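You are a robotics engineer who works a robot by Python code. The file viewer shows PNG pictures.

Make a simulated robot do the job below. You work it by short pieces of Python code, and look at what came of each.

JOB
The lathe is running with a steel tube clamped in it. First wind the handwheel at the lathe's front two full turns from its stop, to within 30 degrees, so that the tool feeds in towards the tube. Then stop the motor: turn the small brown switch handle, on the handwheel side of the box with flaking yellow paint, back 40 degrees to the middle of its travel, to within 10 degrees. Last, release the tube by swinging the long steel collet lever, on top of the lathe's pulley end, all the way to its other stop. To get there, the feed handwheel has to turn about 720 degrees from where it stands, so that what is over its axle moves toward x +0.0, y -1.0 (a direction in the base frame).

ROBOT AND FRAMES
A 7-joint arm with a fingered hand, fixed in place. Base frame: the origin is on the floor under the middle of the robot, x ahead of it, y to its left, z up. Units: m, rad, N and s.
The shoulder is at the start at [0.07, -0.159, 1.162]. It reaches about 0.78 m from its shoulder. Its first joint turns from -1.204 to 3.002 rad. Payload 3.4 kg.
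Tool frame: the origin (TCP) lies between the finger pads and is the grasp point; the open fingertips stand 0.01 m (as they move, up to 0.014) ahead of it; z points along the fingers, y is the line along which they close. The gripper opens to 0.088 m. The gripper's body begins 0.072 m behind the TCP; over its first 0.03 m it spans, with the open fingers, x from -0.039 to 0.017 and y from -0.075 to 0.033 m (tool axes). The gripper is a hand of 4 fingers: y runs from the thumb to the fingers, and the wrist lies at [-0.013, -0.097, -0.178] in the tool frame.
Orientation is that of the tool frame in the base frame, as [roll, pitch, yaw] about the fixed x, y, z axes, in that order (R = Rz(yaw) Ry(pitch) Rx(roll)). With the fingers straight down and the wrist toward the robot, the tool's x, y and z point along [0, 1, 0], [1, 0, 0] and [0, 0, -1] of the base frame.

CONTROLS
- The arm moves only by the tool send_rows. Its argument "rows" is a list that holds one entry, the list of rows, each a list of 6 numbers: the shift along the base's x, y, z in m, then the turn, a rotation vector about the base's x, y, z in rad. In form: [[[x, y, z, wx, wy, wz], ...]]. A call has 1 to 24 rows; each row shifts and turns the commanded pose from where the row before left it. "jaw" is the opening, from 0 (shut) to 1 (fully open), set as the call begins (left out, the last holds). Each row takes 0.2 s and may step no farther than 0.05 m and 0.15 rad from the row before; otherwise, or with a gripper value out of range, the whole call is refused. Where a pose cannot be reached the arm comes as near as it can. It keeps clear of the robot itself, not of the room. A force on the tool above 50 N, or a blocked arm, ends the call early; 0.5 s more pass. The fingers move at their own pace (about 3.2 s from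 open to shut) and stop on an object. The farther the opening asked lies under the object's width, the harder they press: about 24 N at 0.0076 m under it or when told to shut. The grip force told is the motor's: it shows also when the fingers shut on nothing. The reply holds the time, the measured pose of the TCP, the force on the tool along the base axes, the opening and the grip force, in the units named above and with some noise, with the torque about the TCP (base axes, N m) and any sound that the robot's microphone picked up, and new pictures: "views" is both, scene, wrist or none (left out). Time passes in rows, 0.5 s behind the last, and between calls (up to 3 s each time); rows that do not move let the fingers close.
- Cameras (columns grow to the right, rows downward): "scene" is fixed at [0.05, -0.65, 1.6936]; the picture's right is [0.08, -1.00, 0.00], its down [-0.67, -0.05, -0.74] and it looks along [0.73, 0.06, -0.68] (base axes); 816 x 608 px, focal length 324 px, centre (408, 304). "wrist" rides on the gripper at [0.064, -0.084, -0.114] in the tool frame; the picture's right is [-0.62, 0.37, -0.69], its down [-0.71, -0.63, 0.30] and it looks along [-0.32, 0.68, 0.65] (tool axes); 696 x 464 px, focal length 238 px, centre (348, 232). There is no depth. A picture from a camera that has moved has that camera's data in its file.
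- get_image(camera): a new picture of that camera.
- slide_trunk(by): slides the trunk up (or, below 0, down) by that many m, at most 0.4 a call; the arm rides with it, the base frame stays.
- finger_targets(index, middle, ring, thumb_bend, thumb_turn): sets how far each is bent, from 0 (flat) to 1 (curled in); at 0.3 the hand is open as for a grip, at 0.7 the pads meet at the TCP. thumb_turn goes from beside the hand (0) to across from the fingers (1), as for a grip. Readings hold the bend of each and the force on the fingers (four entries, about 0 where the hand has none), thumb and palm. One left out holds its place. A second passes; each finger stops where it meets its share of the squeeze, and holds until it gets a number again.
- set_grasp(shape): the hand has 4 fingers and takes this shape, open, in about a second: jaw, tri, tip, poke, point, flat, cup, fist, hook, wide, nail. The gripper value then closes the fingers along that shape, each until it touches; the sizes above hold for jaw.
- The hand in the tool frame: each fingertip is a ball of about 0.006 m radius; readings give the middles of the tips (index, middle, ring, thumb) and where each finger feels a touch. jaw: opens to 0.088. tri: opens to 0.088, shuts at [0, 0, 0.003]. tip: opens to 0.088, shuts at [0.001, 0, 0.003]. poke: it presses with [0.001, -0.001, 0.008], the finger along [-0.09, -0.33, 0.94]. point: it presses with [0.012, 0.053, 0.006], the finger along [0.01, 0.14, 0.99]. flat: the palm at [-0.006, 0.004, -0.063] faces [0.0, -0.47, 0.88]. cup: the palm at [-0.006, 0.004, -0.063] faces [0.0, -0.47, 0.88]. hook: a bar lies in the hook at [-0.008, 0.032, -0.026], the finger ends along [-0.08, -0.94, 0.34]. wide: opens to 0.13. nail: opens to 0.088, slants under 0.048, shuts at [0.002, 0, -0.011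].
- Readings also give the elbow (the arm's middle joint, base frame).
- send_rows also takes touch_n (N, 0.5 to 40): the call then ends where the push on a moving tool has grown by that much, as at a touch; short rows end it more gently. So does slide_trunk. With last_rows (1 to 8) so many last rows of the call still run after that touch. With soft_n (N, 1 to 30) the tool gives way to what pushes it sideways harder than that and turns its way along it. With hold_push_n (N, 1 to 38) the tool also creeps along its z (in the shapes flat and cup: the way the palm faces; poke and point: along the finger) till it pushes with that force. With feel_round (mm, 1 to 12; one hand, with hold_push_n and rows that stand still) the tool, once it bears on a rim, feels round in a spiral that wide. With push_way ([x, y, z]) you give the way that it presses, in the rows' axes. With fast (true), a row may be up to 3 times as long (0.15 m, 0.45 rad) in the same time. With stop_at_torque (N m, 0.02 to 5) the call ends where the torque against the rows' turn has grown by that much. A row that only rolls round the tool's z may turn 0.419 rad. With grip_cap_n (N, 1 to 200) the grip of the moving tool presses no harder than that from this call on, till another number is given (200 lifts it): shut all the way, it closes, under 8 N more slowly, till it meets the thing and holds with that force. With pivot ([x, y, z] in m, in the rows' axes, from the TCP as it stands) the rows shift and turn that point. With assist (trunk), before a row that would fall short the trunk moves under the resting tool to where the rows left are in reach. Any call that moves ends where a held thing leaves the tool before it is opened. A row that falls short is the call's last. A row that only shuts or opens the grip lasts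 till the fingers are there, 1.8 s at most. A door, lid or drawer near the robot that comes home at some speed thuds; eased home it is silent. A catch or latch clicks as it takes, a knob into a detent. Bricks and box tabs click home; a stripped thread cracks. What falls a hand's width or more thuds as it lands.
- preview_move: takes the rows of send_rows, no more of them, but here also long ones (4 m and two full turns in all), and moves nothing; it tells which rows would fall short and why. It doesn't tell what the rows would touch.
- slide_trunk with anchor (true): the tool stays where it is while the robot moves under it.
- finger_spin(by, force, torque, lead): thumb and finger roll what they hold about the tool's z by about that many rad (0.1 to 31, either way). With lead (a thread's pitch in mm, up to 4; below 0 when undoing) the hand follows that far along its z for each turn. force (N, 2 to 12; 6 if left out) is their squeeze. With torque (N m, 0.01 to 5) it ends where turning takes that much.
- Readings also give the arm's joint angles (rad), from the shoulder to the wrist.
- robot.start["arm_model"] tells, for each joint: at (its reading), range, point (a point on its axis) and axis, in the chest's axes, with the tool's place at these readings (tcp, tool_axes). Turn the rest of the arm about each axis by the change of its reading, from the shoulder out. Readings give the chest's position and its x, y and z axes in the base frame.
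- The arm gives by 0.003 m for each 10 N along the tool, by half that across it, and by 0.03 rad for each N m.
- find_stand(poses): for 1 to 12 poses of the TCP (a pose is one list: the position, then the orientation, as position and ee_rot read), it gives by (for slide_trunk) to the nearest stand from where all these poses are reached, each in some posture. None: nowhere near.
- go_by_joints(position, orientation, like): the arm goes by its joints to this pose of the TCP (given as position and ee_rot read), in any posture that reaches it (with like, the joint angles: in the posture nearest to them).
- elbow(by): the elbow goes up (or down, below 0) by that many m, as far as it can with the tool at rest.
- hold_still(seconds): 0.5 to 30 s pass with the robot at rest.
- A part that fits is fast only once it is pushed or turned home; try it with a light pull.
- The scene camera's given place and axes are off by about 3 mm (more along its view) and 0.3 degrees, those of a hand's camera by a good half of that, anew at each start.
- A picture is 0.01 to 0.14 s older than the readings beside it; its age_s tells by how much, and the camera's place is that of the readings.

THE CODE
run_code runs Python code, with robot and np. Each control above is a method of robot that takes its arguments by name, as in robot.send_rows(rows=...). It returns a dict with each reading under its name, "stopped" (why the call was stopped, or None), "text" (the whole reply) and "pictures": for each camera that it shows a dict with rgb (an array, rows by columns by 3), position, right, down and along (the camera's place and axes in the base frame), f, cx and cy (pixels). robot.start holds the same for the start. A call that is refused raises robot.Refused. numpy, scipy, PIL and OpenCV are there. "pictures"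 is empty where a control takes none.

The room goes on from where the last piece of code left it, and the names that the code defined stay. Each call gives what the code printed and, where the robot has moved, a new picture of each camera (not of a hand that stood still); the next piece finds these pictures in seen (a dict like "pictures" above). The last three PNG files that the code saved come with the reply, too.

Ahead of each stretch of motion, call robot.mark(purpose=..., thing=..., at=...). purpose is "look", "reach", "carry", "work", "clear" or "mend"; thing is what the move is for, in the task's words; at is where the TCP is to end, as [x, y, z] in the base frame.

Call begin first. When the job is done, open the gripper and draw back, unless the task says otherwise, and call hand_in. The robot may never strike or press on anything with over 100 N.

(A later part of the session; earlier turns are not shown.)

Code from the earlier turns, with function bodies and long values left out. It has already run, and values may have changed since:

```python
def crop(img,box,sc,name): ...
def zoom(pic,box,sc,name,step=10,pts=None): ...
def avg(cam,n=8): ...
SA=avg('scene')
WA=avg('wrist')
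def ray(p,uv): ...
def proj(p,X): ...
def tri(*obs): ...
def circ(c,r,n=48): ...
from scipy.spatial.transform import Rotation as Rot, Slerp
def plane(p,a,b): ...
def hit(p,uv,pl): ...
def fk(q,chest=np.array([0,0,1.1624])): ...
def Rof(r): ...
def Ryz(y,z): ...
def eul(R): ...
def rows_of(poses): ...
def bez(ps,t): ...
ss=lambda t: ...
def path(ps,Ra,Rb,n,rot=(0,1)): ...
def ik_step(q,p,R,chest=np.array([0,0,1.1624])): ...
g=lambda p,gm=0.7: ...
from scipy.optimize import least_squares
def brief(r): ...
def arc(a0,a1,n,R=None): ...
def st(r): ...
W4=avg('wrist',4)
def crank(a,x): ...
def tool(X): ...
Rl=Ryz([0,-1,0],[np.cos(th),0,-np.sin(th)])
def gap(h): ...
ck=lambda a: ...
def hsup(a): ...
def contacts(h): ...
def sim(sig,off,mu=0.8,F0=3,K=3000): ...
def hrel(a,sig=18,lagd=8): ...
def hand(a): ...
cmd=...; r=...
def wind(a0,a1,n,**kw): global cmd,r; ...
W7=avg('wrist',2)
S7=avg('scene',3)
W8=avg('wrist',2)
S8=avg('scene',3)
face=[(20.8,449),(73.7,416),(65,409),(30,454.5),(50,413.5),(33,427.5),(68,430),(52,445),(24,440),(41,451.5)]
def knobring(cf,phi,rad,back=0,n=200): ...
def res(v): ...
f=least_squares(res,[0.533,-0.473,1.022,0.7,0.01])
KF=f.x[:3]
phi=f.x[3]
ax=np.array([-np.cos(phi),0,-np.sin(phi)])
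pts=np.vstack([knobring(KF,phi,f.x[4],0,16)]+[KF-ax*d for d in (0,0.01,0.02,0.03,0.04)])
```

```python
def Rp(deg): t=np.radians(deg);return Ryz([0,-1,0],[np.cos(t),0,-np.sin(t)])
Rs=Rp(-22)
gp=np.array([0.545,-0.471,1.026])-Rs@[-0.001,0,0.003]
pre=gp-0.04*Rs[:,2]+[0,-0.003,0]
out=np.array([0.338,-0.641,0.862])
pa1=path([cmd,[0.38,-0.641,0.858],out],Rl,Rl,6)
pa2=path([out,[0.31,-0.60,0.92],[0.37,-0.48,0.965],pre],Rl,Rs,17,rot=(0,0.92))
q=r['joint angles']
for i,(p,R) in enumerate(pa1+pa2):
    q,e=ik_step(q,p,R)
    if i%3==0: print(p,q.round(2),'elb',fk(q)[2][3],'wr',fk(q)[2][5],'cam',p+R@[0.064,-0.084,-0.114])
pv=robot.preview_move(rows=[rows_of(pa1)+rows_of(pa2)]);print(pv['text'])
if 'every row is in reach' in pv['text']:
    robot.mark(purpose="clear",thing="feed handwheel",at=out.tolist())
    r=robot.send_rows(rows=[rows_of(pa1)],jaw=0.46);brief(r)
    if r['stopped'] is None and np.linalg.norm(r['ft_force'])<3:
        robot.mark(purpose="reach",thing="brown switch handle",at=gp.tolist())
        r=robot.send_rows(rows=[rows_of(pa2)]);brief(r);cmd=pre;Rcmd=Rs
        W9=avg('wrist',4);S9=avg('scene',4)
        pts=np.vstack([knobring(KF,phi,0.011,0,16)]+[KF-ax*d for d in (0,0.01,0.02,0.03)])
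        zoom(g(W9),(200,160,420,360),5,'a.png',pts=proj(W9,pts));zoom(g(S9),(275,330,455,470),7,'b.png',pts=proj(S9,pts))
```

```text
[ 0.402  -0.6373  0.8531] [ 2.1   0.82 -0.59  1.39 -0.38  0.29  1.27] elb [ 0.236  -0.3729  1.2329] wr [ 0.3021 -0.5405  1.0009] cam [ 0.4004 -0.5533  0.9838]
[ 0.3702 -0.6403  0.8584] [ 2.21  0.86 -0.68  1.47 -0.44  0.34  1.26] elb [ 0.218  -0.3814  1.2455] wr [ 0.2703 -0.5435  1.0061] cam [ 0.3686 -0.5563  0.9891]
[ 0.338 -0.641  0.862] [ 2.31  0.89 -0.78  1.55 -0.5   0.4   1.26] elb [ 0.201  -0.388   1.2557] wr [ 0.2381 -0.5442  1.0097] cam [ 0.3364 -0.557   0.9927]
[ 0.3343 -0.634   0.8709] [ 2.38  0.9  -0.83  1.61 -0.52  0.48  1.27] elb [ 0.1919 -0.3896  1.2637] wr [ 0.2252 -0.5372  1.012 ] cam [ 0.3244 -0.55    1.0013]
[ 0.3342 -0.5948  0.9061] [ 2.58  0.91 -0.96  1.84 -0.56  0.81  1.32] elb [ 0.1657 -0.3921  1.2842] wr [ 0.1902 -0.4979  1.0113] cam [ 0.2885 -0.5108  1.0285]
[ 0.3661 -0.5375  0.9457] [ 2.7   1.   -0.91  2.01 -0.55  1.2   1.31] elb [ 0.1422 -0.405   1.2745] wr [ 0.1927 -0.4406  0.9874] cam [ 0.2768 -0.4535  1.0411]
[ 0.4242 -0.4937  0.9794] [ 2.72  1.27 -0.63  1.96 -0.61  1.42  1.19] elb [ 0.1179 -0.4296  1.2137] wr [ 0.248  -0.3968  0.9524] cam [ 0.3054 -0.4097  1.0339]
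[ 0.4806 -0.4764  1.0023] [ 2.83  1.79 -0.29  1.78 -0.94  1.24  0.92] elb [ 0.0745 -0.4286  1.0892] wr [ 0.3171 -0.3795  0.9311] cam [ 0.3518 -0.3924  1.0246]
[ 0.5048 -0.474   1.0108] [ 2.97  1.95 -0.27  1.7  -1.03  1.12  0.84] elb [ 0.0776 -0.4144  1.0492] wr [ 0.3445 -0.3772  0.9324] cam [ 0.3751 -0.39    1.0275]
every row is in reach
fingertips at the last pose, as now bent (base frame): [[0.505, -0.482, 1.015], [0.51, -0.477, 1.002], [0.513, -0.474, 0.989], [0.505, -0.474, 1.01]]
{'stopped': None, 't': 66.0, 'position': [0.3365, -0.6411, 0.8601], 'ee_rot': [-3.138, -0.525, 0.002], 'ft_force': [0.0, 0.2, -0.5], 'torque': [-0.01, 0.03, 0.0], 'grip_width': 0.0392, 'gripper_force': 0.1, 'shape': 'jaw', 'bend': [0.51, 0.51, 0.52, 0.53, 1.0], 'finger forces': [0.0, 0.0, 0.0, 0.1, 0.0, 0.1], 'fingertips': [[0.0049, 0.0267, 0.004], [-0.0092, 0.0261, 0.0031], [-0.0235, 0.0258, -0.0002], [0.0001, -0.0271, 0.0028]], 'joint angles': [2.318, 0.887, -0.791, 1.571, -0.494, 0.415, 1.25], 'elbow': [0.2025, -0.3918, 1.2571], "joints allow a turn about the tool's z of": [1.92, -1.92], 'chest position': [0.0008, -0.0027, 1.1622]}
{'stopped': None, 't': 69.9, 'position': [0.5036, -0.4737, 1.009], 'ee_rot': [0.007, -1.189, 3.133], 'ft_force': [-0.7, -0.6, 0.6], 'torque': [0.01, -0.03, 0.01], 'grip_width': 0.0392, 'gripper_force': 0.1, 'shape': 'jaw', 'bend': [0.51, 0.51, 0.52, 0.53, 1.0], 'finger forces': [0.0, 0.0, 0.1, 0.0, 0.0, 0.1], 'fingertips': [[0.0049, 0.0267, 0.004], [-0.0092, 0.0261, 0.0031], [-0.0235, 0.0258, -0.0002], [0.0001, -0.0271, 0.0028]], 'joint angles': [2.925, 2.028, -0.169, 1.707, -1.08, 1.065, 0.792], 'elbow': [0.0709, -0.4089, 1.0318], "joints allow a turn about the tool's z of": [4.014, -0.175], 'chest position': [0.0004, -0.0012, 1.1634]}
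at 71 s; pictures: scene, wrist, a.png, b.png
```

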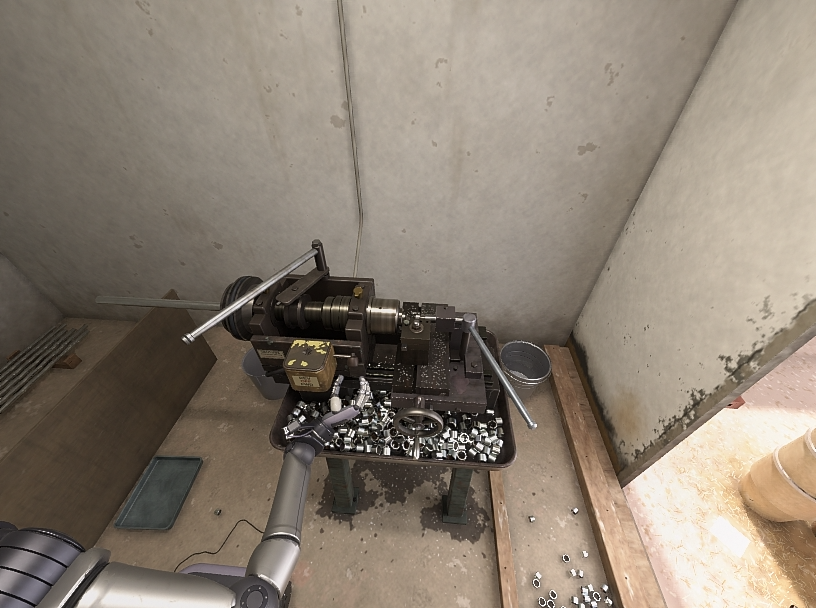

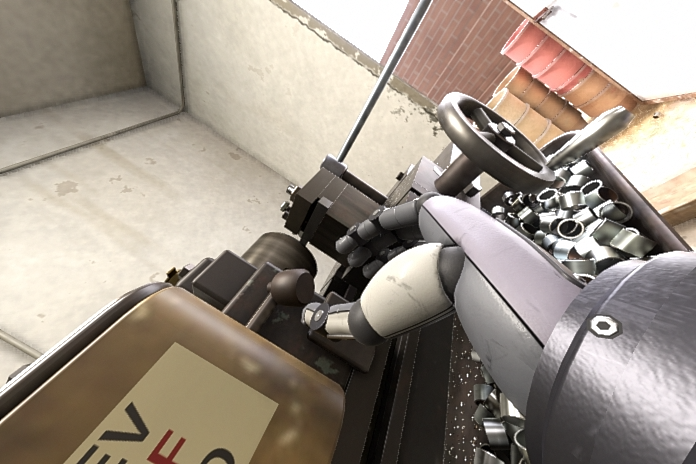

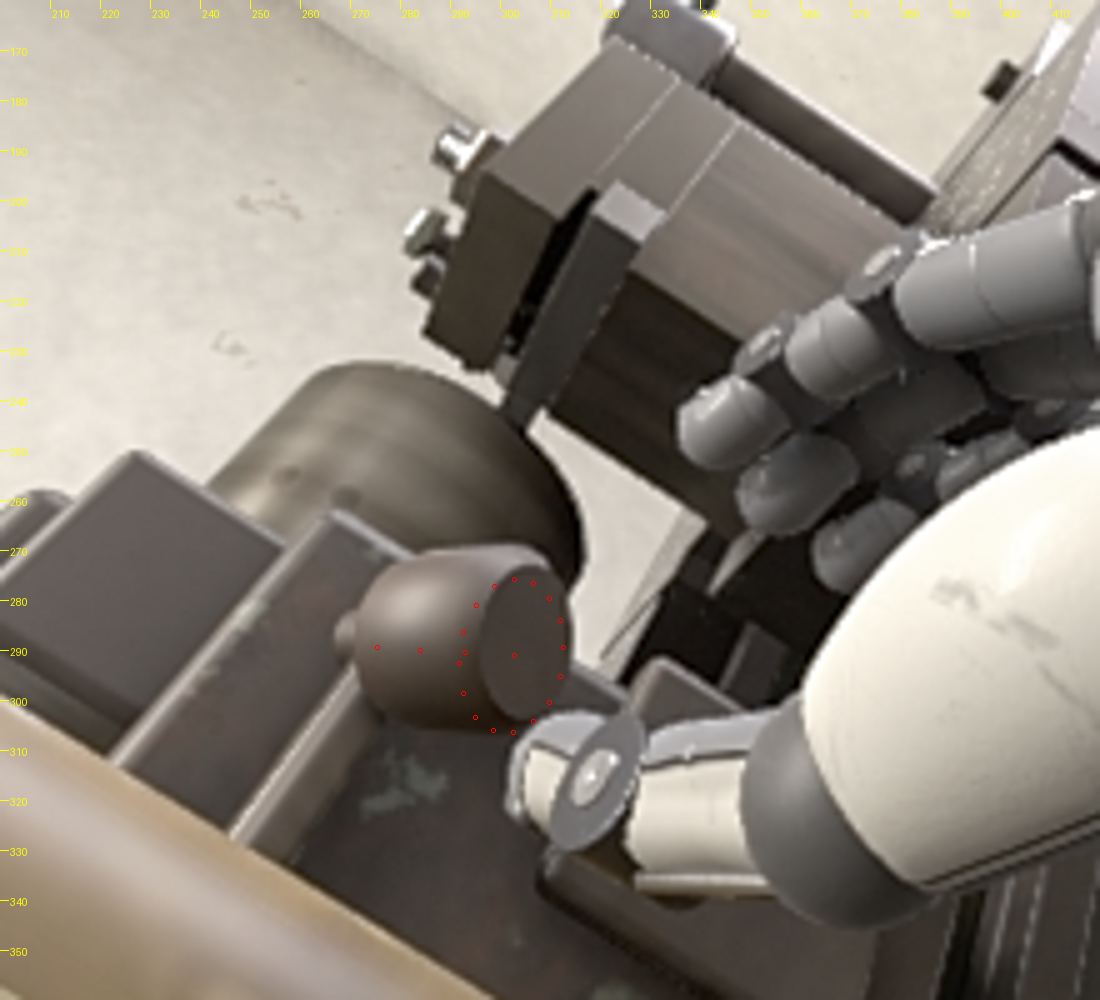

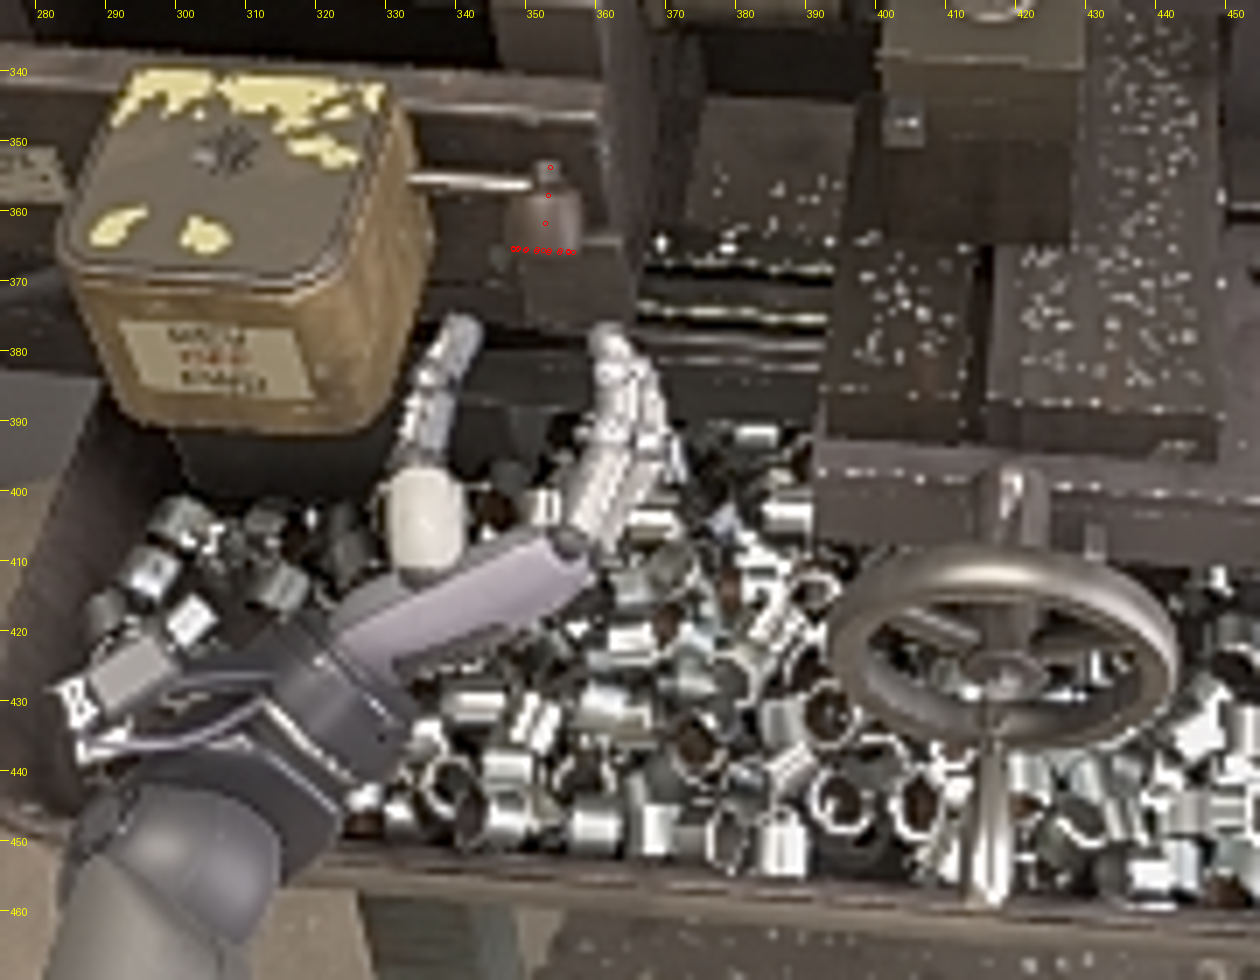

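```python
print('face',tri((SA,(352.7,365.7)),(W4,(49.3,430.8)),(W9,(304.7,288.3))),tri((SA,(352.7,365.7)),(W9,(304.7,288.3))),tri((W4,(49.3,430.8)),(W9,(304.7,288.3))))
print('nub',tri((SA,(353.3,353)),(W9,(269.3,287.5))))
pl=plane(W9,(249.5,328.5),(273,300));print('shaft',hit(SA,(335,356.1),pl),hit(SA,(349,356.9),pl))
tips=np.array(r['position'])+np.array(r['fingertips'])@Rof(r).T
print(proj(S9,tips),proj(W9,tips))
print('label TR',tri((SA,(317,377)),(W9,(175,343))),'BR',tri((SA,(320,387)),(W9,(279,404))))
print('headstock corner',tri((SA,(360.5,346.7)),(W9,(266.5,262.5)),(W4,(27,363.5))))
zoom(g(W9,0.6),(235,255,325,345),11,'a.png')
```

```text
face (array([ 0.5379, -0.4715,  1.02  ]), [array([0.1, 0.4]), array([ 1.1, -1.5]), array([-1.4,  1.1])]) (array([ 0.5381, -0.472 ,  1.0201]), [array([0.3, 0.3]), array([-1.3,  0.7])]) (array([ 0.535 , -0.4714,  1.0199]), [array([0.4, 0.1]), array([-0.3, -0.1])])
nub (array([ 0.5622, -0.47  ,  1.0428]), [array([-0.2, -0.1]), array([ 0.7, -0.4])])
shaft [ 0.5529 -0.4244  1.037 ] [ 0.555  -0.4598  1.0345]
[[361.9    378.6955]
 [362.5141 380.2973]
 [363.1144 382.8201]
 [340.8637 378.2008]] [[341.2787 244.6339]
 [353.7818 258.1406]
 [368.4499 270.3525]
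 [311.6898 312.5572]]
label TR (array([ 0.4789, -0.4007,  1.0497]), [array([-0.3, -0.1]), array([ 2.1, -1.3])]) BR (array([ 0.4788, -0.4006,  1.0077]), [array([-0.1, -0. ]), array([ 0.5, -0.4])])
headstock corner (array([ 0.5696, -0.4894,  1.0596]), [array([-0. ,  0.1]), array([-1.2,  0.1]), array([ 2. , -0.4])])
at 71 s; pictures: a.png
```

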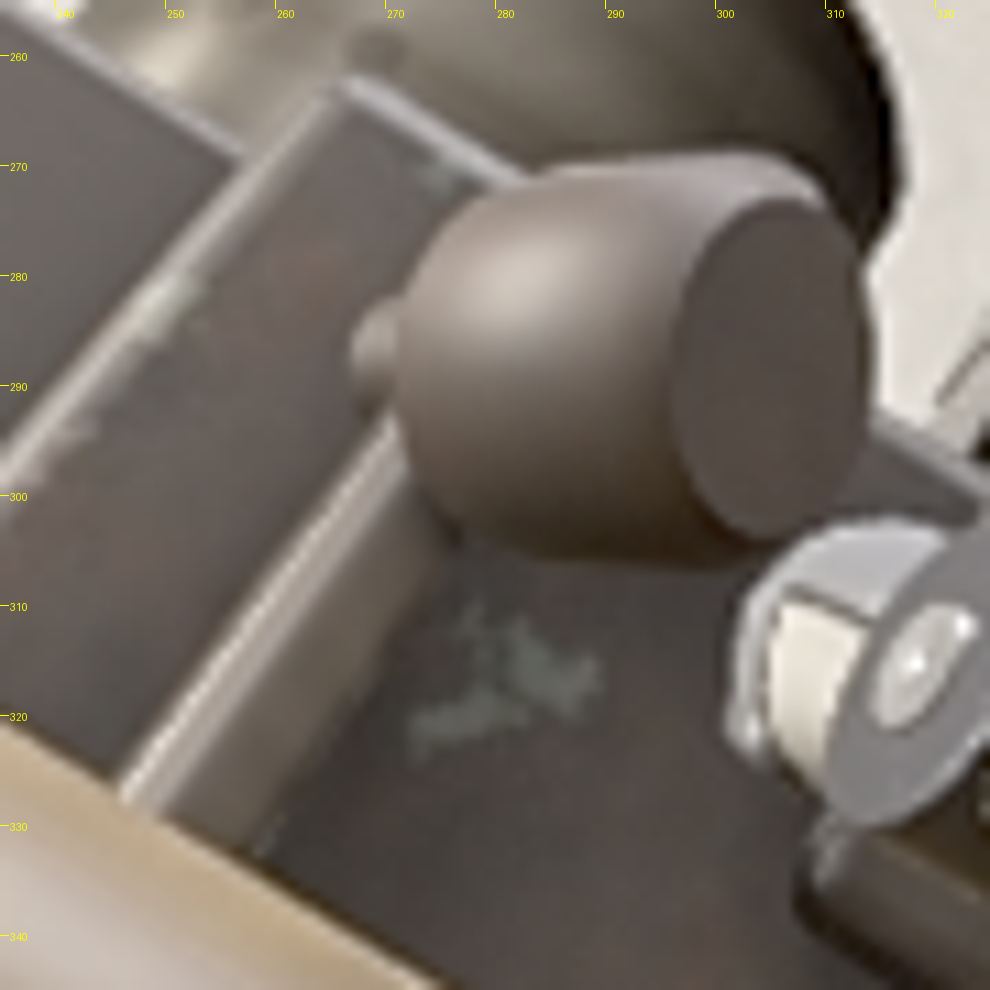

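```python
pl=plane(W9,(252,330),(273.5,298.5));print('n',pl[1],'shaft',hit(SA,(335,356.1),pl),hit(SA,(349,356.9),pl))
KF=np.array([0.5365,-0.4717,1.020]);ax=np.array([-np.cos(np.radians(40)),0,-np.sin(np.radians(40))])
o,d=ray(W9,(263,314));n=np.cross(d,[0,1,0]);t=((KF-o)@n)/(ax@n);print('pivot dist',t,KF-ax*t)
gp=KF-ax*0.008-Rs@[-0.0012,0,0.003];print(gp)
tgt=gp+[0.0007,0,0.001]
r=robot.send_rows(rows=[rows_of(path([cmd,tgt],Rs,Rs,5))]);brief(r);cmd=tgt
if r['stopped'] is None and np.linalg.norm(r['ft_force'])<3:
    r=robot.send_rows(rows=[[[0]*6]*4],jaw=0.0,grip_cap_n=20);brief(r)
W10=avg('wrist',3);S10=avg('scene',4)
zoom(g(W10),(260,190,420,350),6,'a.png');zoom(g(S10),(320,335,385,400),14,'b.png')
```

```text
n [ 0.0412 -0.0194 -0.999 ] shaft [ 0.555  -0.4234  1.0341] [ 0.5547 -0.4599  1.0348]
pivot dist 0.022555030358238137 [ 0.5538 -0.4717  1.0345]
[ 0.5394 -0.4717  1.0251]
{'stopped': None, 't': 74.9, 'position': [0.5154, -0.4721, 1.0144], 'ee_rot': [0.004, -1.189, 3.137], 'ft_force': [-0.4, -0.2, 0.7], 'torque': [0.03, 0.0, 0.01], 'grip_width': 0.0392, 'gripper_force': 0.0, 'shape': 'jaw', 'bend': [0.51, 0.51, 0.52, 0.53, 1.0], 'finger forces': [0.0, 0.1, 0.0, 0.1, 0.0, 0.1], 'fingertips': [[0.0049, 0.0267, 0.004], [-0.0092, 0.0261, 0.0031], [-0.0235, 0.0258, -0.0002], [0.0001, -0.0271, 0.0028]], 'joint angles': [2.958, 2.211, -0.021, 1.688, -1.173, 0.892, 0.674], 'elbow': [0.0694, -0.3822, 0.9931], 'out of reach, approached as far as the arm can': 'row 3 (row 3: joint 1 at its end (1 is at the shoulder); short by 0.011 m and 0.0 rad)', "joints allow a turn about the tool's z of": [4.014, 0.0], 'chest position': [-0.0002, -0.0019, 1.1625]}
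{'stopped': None, 't': 77.3, 'position': [0.5155, -0.4719, 1.0143], 'ee_rot': [0.004, -1.189, 3.137], 'ft_force': [-0.2, 0.7, -0.4], 'mean force': [-0.16, 0.2, -0.03], 'torque': [-0.02, -0.01, 0.01], 'grip_width': 0.0, 'gripper_force': 3.3, 'shape': 'jaw', 'bend': [0.7, 0.71, 0.71, 0.7, 1.0], 'finger forces': [0.0, 0.0, 0.0, 0.1, 0.1, 0.0], 'fingertips': [[0.0055, 0.0021, 0.003], [-0.0091, 0.004, 0.0029], [-0.0229, 0.0016, 0.0008], [-0.0003, -0.0049, 0.0023]], 'joint angles': [2.958, 2.213, -0.021, 1.688, -1.173, 0.892, 0.674], 'elbow': [0.0694, -0.3822, 0.9931], "joints allow a turn about the tool's z of": [4.014, 0.0], 'chest position': [-0.0001, -0.0018, 1.1625]}
at 78 s; pictures: scene, wrist, a.png, b.png
```

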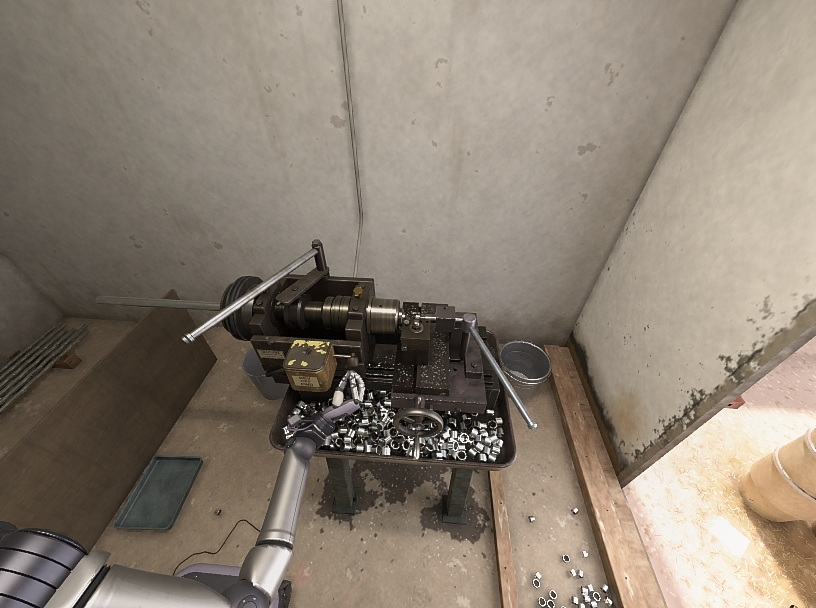

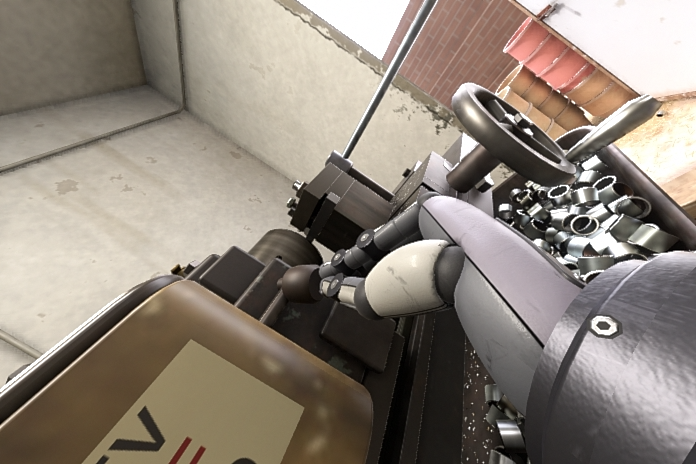

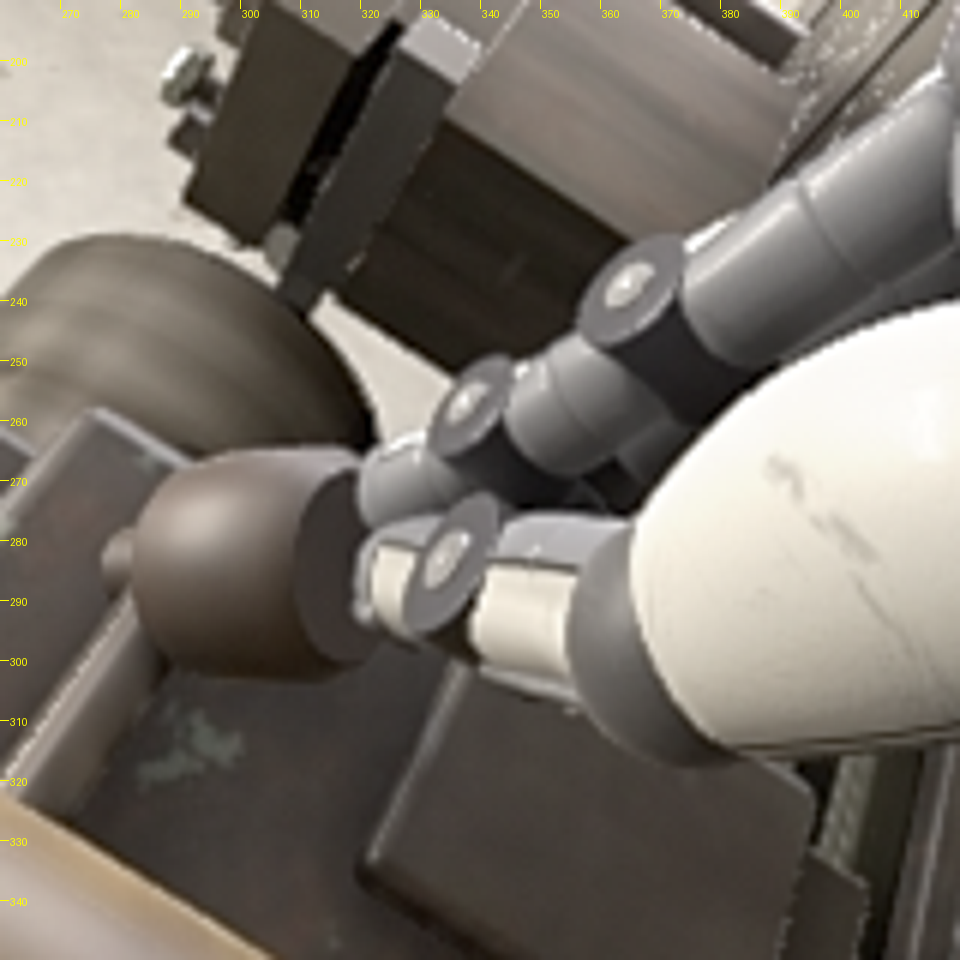

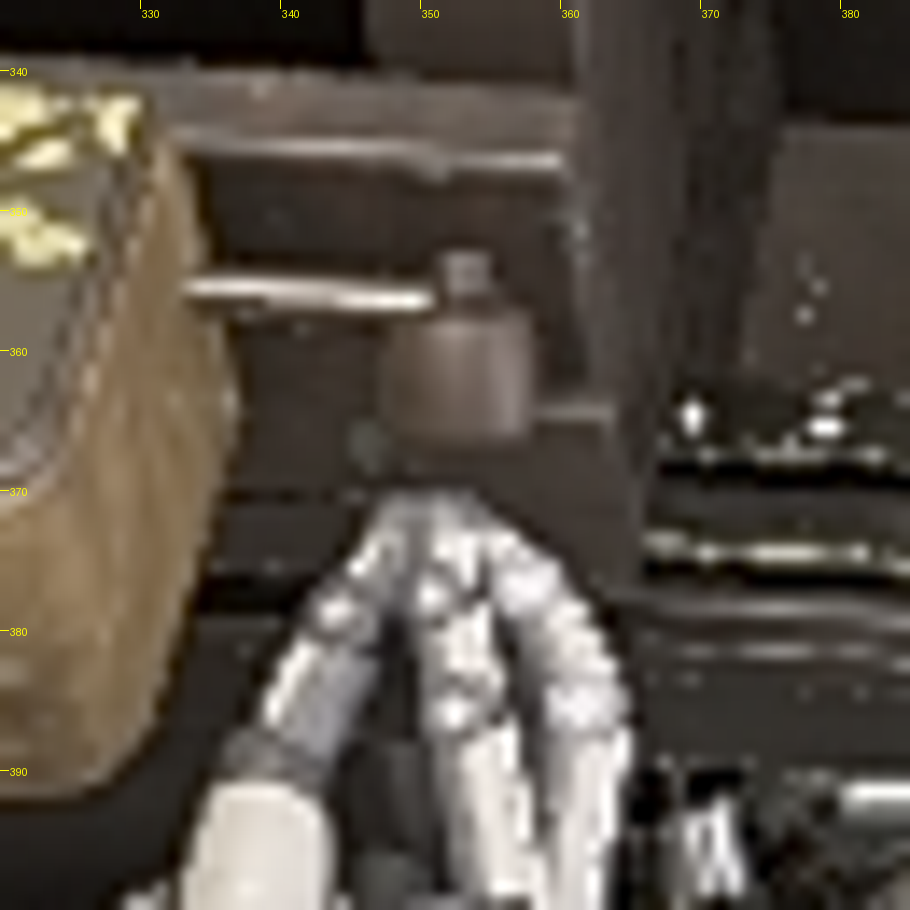

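```python
PV=np.array([0.5540,-0.4717,1.0346])
def swposes(p,R,degs):
    return [(PV+Rot.from_rotvec([0,np.radians(a),0]).apply(p-PV),Rot.from_rotvec([0,np.radians(a),0]).as_matrix()@R) for a in degs]
pm=np.array(r['position']);cmd=pm+[0.0005,0,0.001]
for pit in (-22,-10,0,10):
    R_=Rp(pit);g_=KF-ax*0.008-R_@[-0.0012,0,0.003]
    sp=swposes(g_,R_,[0,10,20,30,40])
    print(pit,robot.preview_move(rows=[rows_of(path([cmd,g_],Rs,R_,8)+sp[1:])])['text'][:600])
print(robot.find_stand(poses=[list(map(float,p))+eul(R) for p,R in swposes(gp,Rs,[0,20,40])]))
for dz in (0,-0.1,-0.15,-0.2,-0.25):
  for pit in (-22,-10):
    R_=Rp(pit);g_=KF-ax*0.008-R_@[-0.0012,0,0.003]
    q=r['joint angles'];em=0
    for u in np.linspace(0,1,8):
        ch=np.array([0,0,1.1624+dz*u]);q,e=ik_step(q,pm,Rs,ch);em=max(em,e)
    qa=q.copy();eg=0
    for p,R in path([pm,g_],Rs,R_,5):
        q,e=ik_step(q,p,R,ch);eg=max(eg,e)
    qb=q.copy()
    for p,R in swposes(g_,R_,[10,20,30,40]):
        q,e=ik_step(q,p,R,ch);eg=max(eg,e)
    print(dz,pit,round(em,4),round(eg,4),qa[:4].round(2),qb[:4].round(2),q[:4].round(2))
```

```text
-22 would fall short: row 2, 3, 4, 5, 6, 7, 8, 9 (row 2: joint 1 at its end (1 is at the shoulder); short by 0.004 m and 0.0 rad; another posture of the arm reaches the last pose; with assist the robot looks for a place from which the rows are in reach)
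fingertips at the last pose, as now bent (base frame): [[0.542, -0.476, 1.04], [0.538, -0.478, 1.027], [0.531, -0.476, 1.014], [0.539, -0.469, 1.035]]
-10 would fall short: row 6, 7, 8 (row 6: joint 1 at its end (1 is at the shoulder); short by 0.006 m and 0.035 rad; another posture of the arm reaches the last pose; with assist the robot looks for a place from which the rows are in reach)
fingertips at the last pose, as now bent (base frame): [[0.543, -0.476, 1.04], [0.536, -0.478, 1.028], [0.528, -0.476, 1.017], [0.539, -0.469, 1.035]]
0 every row is in reach
fingertips at the last pose, as now bent (base frame): [[0.544, -0.476, 1.039], [0.535, -0.478, 1.029], [0.525, -0.476, 1.019], [0.539, -0.469, 1.035]]
10 every row is in reach
fingertips at the last pose, as now bent (base frame): [[0.545, -0.476, 1.038], [0.534, -0.478, 1.029], [0.522, -0.476, 1.022], [0.539, -0.469, 1.035]]
{'stopped': None, 'text': 'by: 0.0', 'by': 0.0, 'pictures': {}}
0 -22 0.0001 0.1123 [ 2.96  2.21 -0.02  1.68] [ 2.97  2.29 -0.    1.63] [2.75 1.77 0.24 1.92]
0 -10 0.0001 0.0203 [ 2.96  2.21 -0.02  1.68] [ 2.97  2.11 -0.01  1.75] [2.65 1.62 0.36 1.9 ]
-0.1 -22 0.0001 0.0791 [2.88 2.06 0.19 1.89] [ 2.97  1.94 -0.    1.83] [2.57 1.69 0.69 1.96]
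-0.1 -10 0.0001 0.0 [2.88 2.06 0.19 1.89] [2.89 1.88 0.2  1.91] [2.64 1.59 0.68 1.9 ]
-0.15 -22 0.0001 0.0263 [2.85 1.98 0.31 1.96] [2.97 1.67 0.01 1.88] [2.59 1.64 0.8  1.94]
-0.15 -10 0.0001 0.0 [2.85 1.98 0.31 1.96] [2.84 1.79 0.35 1.95] [2.73 1.53 0.71 1.85]
-0.2 -22 0.0001 0.0001 [2.85 1.91 0.41 1.99] [2.97 1.69 0.2  1.9 ] [2.82 1.57 0.7  1.88]
-0.2 -10 0.0001 0.0 [2.85 1.91 0.41 1.99] [2.83 1.73 0.47 1.95] [2.83 1.43 0.7  1.77]
-0.25 -22 0.0001 0.0001 [2.88 1.82 0.5  1.99] [2.92 1.62 0.36 1.9 ] [2.97 1.44 0.62 1.79]
-0.25 -10 0.0001 0.0 [2.88 1.82 0.5  1.99] [2.87 1.65 0.55 1.92] [2.91 1.3  0.67 1.67]
at 82 s; pictures: scene, wrist
```

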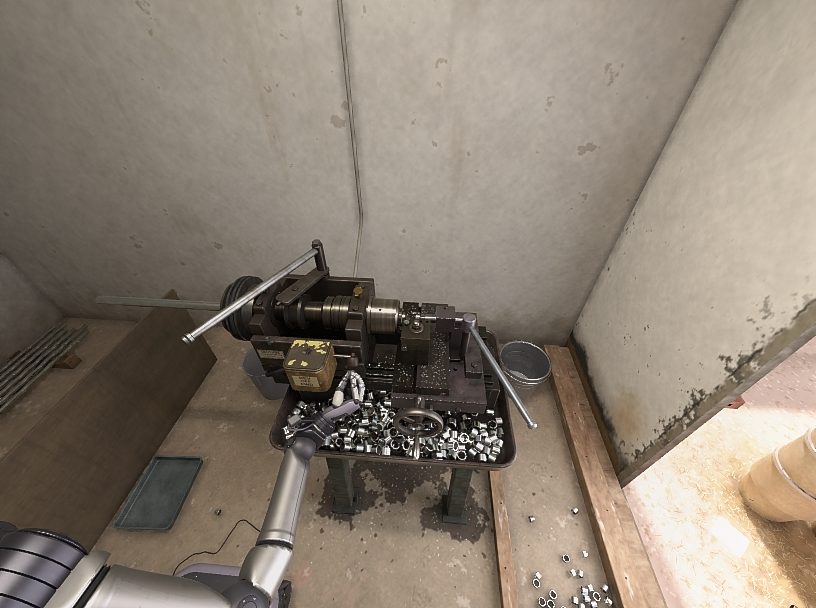

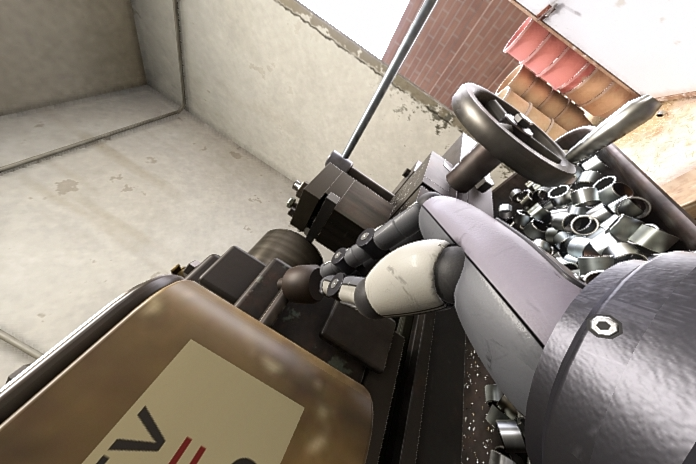

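```python
R_=Rp(0);g_=KF-ax*0.0095-R_@[-0.0012,0,0.003]
tgt=g_+(cmd-pm)
n=13;w=Rot.from_matrix(R_@Rs.T).as_rotvec()
pa=[(cmd+(tgt-cmd)*ss((i-5)/(n-5)),Rot.from_rotvec(w*ss(i/10)).as_matrix()@Rs) for i in range(n+1)]
pv=robot.preview_move(rows=[rows_of(pa+swposes(tgt,R_,[5,10,15,20,25,30,35,40,45,50]))]);print(pv['text'])
def ok(r): return r['stopped'] is None and 'out of reach' not in r['text']
if 'every row is in reach' in pv['text']:
    robot.mark(purpose="mend",thing="brown switch handle",at=g_.tolist())
    r=robot.send_rows(rows=[rows_of(pa)],jaw=0.44);brief(r);cmd=tgt;Rcmd=R_
    print(g_)
    if ok(r) and np.linalg.norm(r['ft_force'])<3 and np.linalg.norm(r['position']-g_)<0.003:
        r=robot.send_rows(rows=[[[0]*6]*4],jaw=0.0,grip_cap_n=20);brief(r)
    W10=avg('wrist',3);S10=avg('scene',4)
    zoom(g(W10),(260,190,420,350),6,'a.png');zoom(g(S10),(320,335,385,400),14,'b.png')
```

```text
every row is in reach
fingertips at the last pose, as now bent (base frame): [[0.547, -0.475, 1.041], [0.536, -0.478, 1.032], [0.524, -0.476, 1.025], [0.542, -0.468, 1.038]]
{'stopped': None, 't': 88.0, 'position': [0.5415, -0.4742, 1.0298], 'ee_rot': [2.208, -1.566, 0.93], 'ft_force': [0.3, 0.0, -0.1], 'torque': [-0.01, 0.02, -0.01], 'grip_width': 0.039, 'gripper_force': 0.1, 'shape': 'jaw', 'bend': [0.53, 0.52, 0.52, 0.5, 1.0], 'finger forces': [0.0, 0.1, 0.1, 0.0, 0.4, 0.0], 'fingertips': [[0.0046, 0.025, 0.0032], [-0.0088, 0.0246, 0.0044], [-0.0229, 0.0266, 0.0001], [0.0, -0.0259, 0.0018]], 'touch': [None, None, None, [0.0027, -0.0288, 0.01]], 'joint angles': [2.932, 1.936, 0.007, 1.834, -0.489, 0.897, 0.129], 'elbow': [0.0789, -0.4186, 1.0592], "joints allow a turn about the tool's z of": [2.443, -0.349], 'chest position': [-0.0001, -0.002, 1.1624]}
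[ 0.5408 -0.4717  1.0273]
at 89 s; pictures: scene, wrist, a.png, b.png
```

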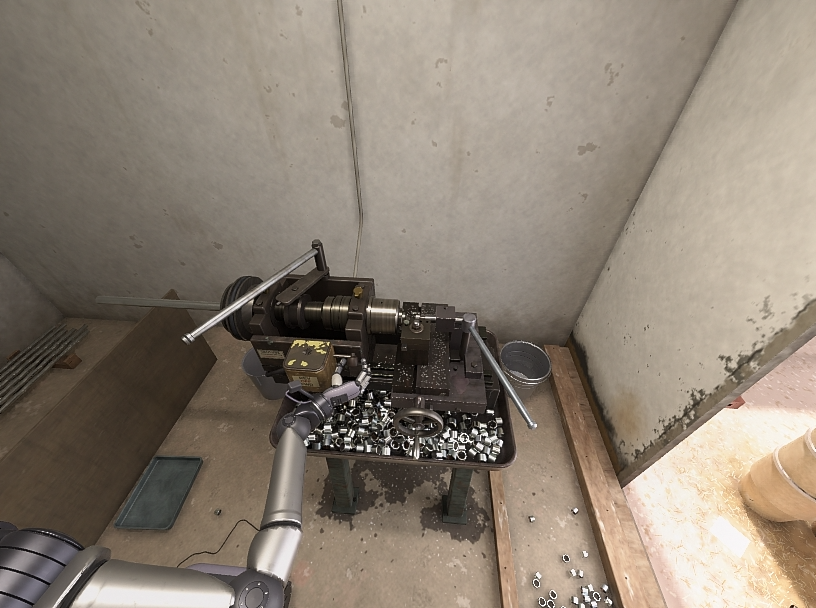

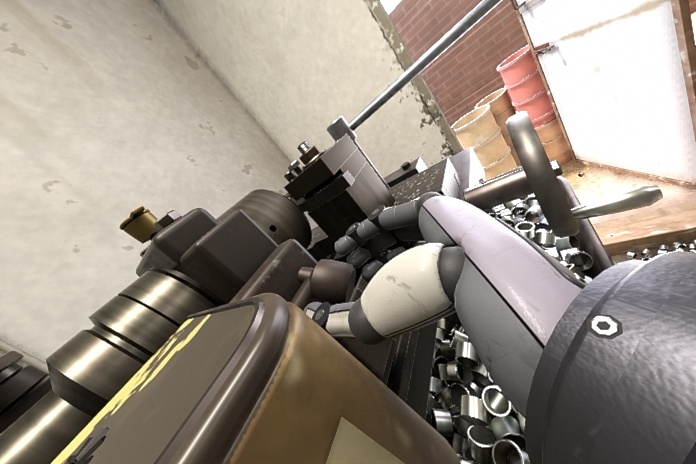

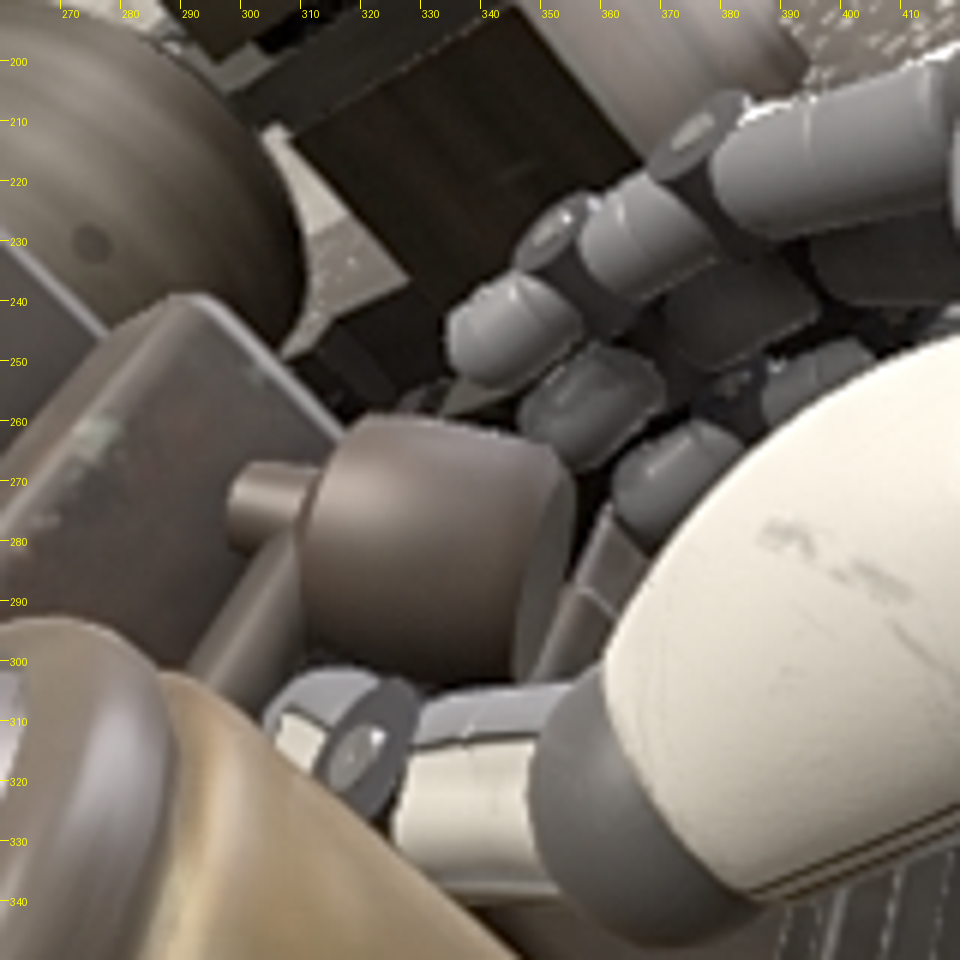

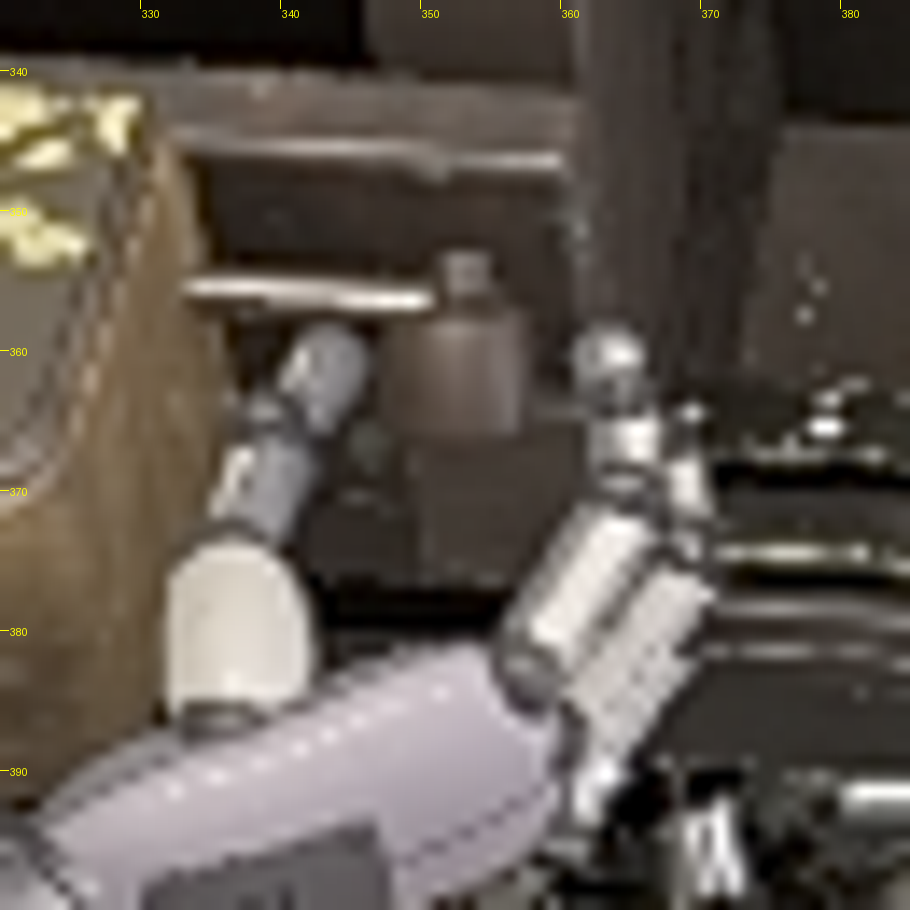

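```python
print(proj(W10,KF),proj(W10,KF-ax*0.034),proj(W10,PV))
robot.mark(purpose="reach",thing="brown switch handle",at=g_.tolist())
d=np.array([-0.0012,0.002,-0.002])
r=robot.send_rows(rows=[[list(d/2)+[0,0,0]]*2+[[0]*6]*3],jaw=0.0,grip_cap_n=20);brief(r);cmd=cmd+d
W11=avg('wrist',3);S11=avg('scene',4)
zoom(g(W11),(260,190,420,350),6,'a.png');zoom(g(S11),(320,335,385,400),14,'b.png')
```

```text
[348.9133 289.0707] [301.9791 274.0255] [316.8084 278.8355]
{'stopped': None, 't': 90.4, 'position': [0.5429, -0.4716, 1.0271], 'ee_rot': [1.778, -1.565, 1.362], 'ft_force': [0.8, -0.5, 1.1], 'mean force': [0.63, -0.87, 0.58], 'torque': [-0.02, -0.02, 0.05], 'grip_width': 0.0184, 'gripper_force': 19.4, 'shape': 'jaw', 'bend': [0.61, 0.61, 0.67, 0.6, 1.0], 'finger forces': [12.2, 5.5, 0.1, 0.1, 17.4, 0.0], 'fingertips': [[0.0039, 0.0164, 0.004], [-0.0099, 0.0159, 0.0032], [-0.0234, 0.0095, 0.0002], [0.0001, -0.0163, 0.0018]], 'touch': [[0.0047, 0.0135, 0.0036], [-0.0077, 0.0119, 0.0027], None, [0.0011, -0.0127, 0.0014]], 'joint angles': [2.932, 1.941, 0.002, 1.838, -0.497, 0.902, 0.131], 'elbow': [0.0762, -0.4206, 1.0568], "joints allow a turn about the tool's z of": [2.443, -0.349], 'chest position': [0.0, -0.0019, 1.1624]}
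at 91 s; pictures: scene, wrist, a.png, b.png
```

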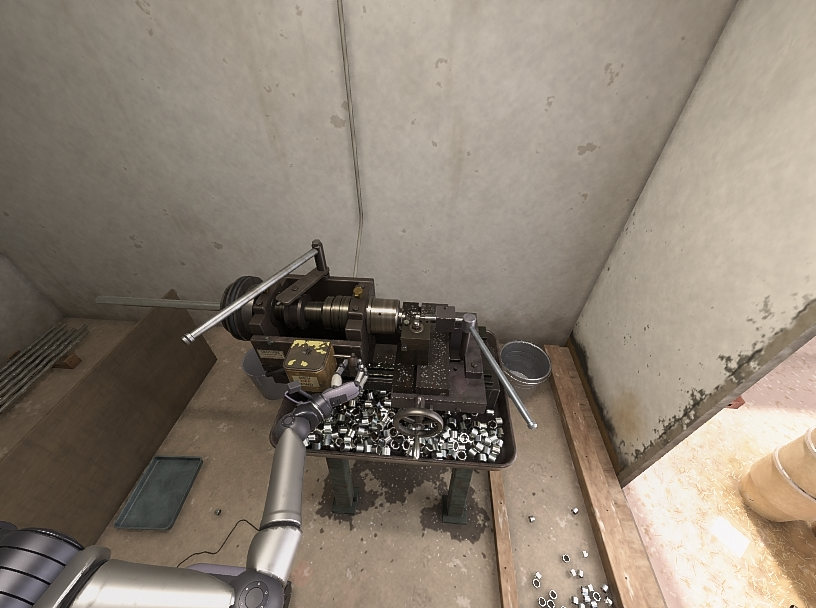

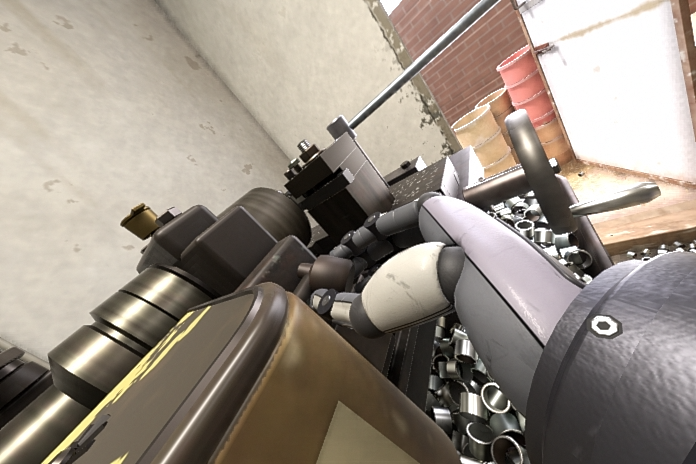

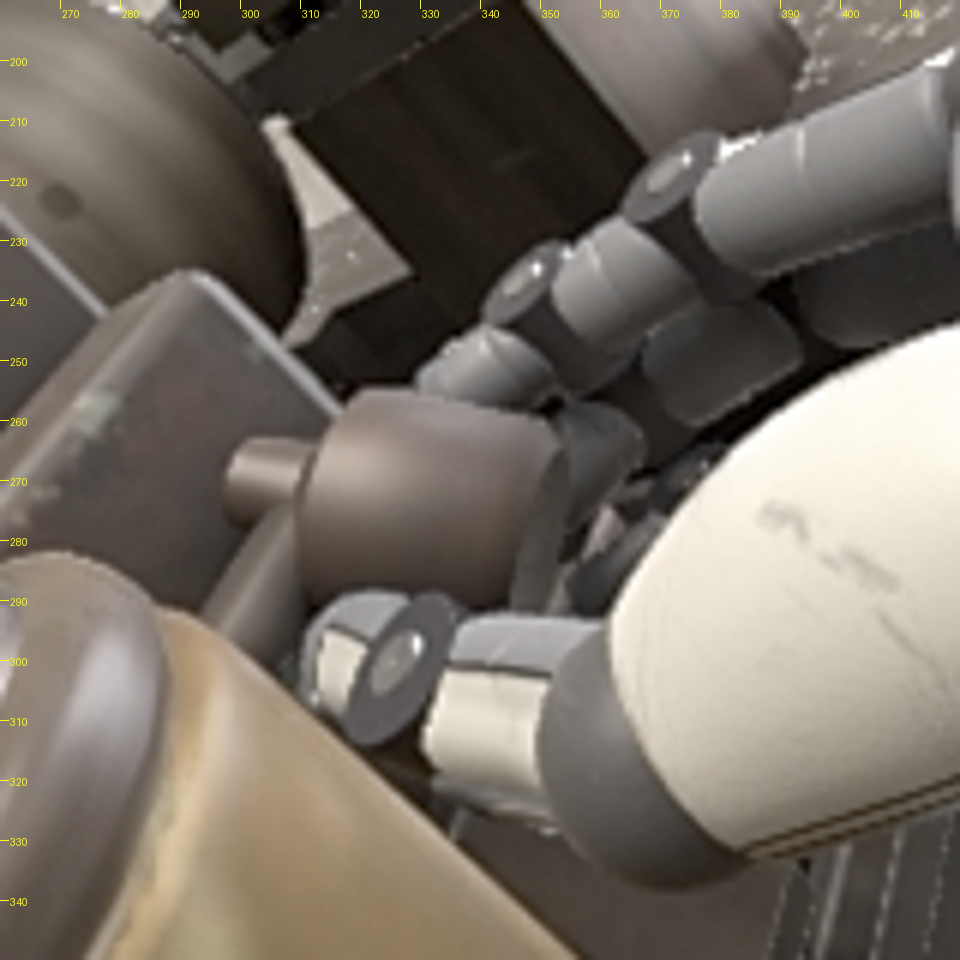

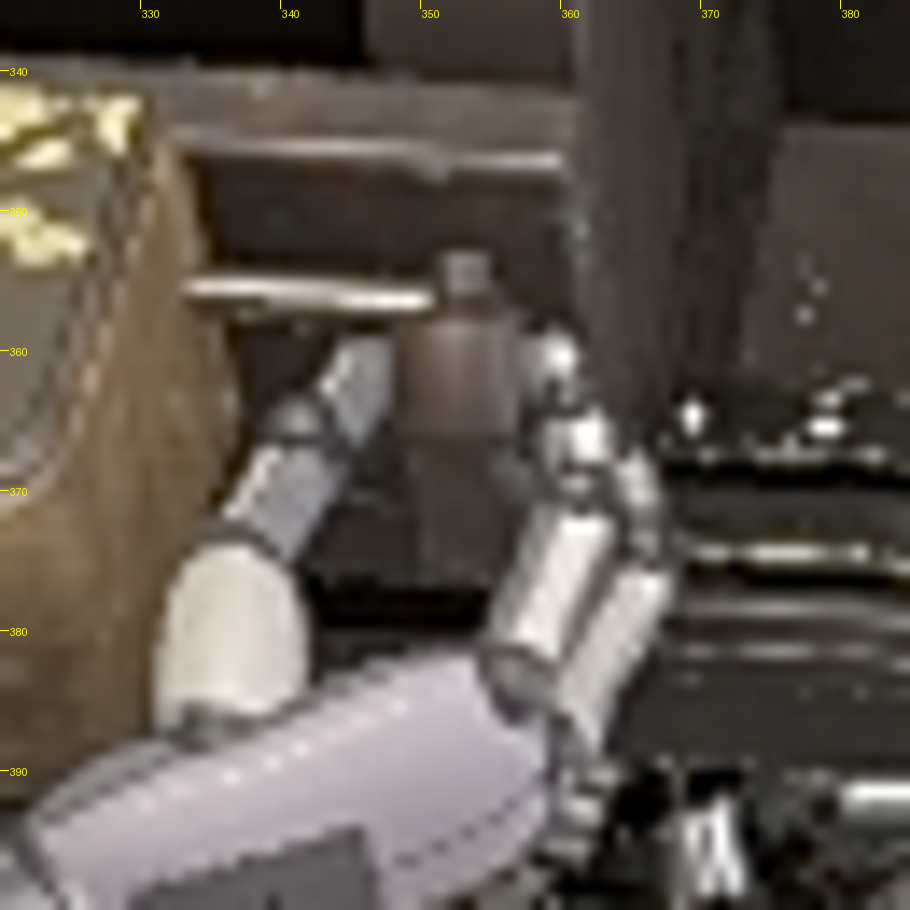

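```python
pref=np.array([0.5415,-0.4718,1.0272]);PV=np.array([0.5548,-0.4717,1.0346])
sp=swposes(pref,R_,[40*ss(i/12) for i in range(13)])
pv=robot.preview_move(rows=[rows_of(sp)]);print(pv['text'])
if 'every row is in reach' in pv['text']:
    robot.mark(purpose="work",thing="brown switch handle",at=sp[-1][0].tolist())
    r=robot.send_rows(rows=[rows_of(sp)]);print(r['text']);cmd=cmd+sp[-1][0]-pref;Rcmd=sp[-1][1]
W12=avg('wrist',3);S12=avg('scene',4)
def kpts(deg):
    p=np.radians(deg);a=np.array([-np.cos(p),0,-np.sin(p)]);f_=PV+a*0.023
    return np.vstack([knobring(f_,p,0.011,0,12),f_,PV,PV-a*0.012])
zoom(g(W12),(260,190,420,350),6,'a.png',pts=proj(W12,kpts(0)));zoom(g(S12),(320,335,385,400),14,'b.png',pts=proj(S12,kpts(0)))
```

```text
every row is in reach
fingertips at the last pose, as now bent (base frame): [[0.545, -0.488, 1.038], [0.535, -0.488, 1.027], [0.524, -0.482, 1.019], [0.54, -0.455, 1.035]]
t: 97.2
position: [0.5399, -0.472, 1.0361]
ee_rot: [-3.141, -0.872, 0.001]
ft_force: [2.5, -0.2, 2.6]
torque: [0.0, -0.06, 0.0]
grip_width: 0.0186
gripper_force: 19.7
shape: jaw
bend: [0.61, 0.62, 0.67, 0.6, 1.0]
finger forces: [13.4, 6.4, 0.0, 0.1, 19.0, 0.0]
fingertips: [[0.0047, 0.0162, 0.0035], [-0.0098, 0.0155, 0.0028], [-0.0234, 0.0095, 0.0002], [0.0001, -0.0171, 0.002]]
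touch: [[0.0043, 0.013, 0.0025], [-0.0091, 0.0116, 0.0023], -, [-0.0008, -0.0123, 0.0016]]
joint angles: [2.672, 1.473, 0.346, 1.85, 0.585, 1.084, -0.595]
elbow: [0.1093, -0.4378, 1.1815]
joints allow a turn about the tool's z of: [3.491, -2.269]
trunk travel left (down, up): [-0.785, 0.055]
chest position: [0.0001, -0.0018, 1.1629]
chest axes: [[1.0, 0.0, -0.0003], [0.0, 1.0, 0.0017], [0.0003, -0.0017, 1.0]]
heard: click
at 98 s; pictures: scene, wrist, a.png, b.png
```

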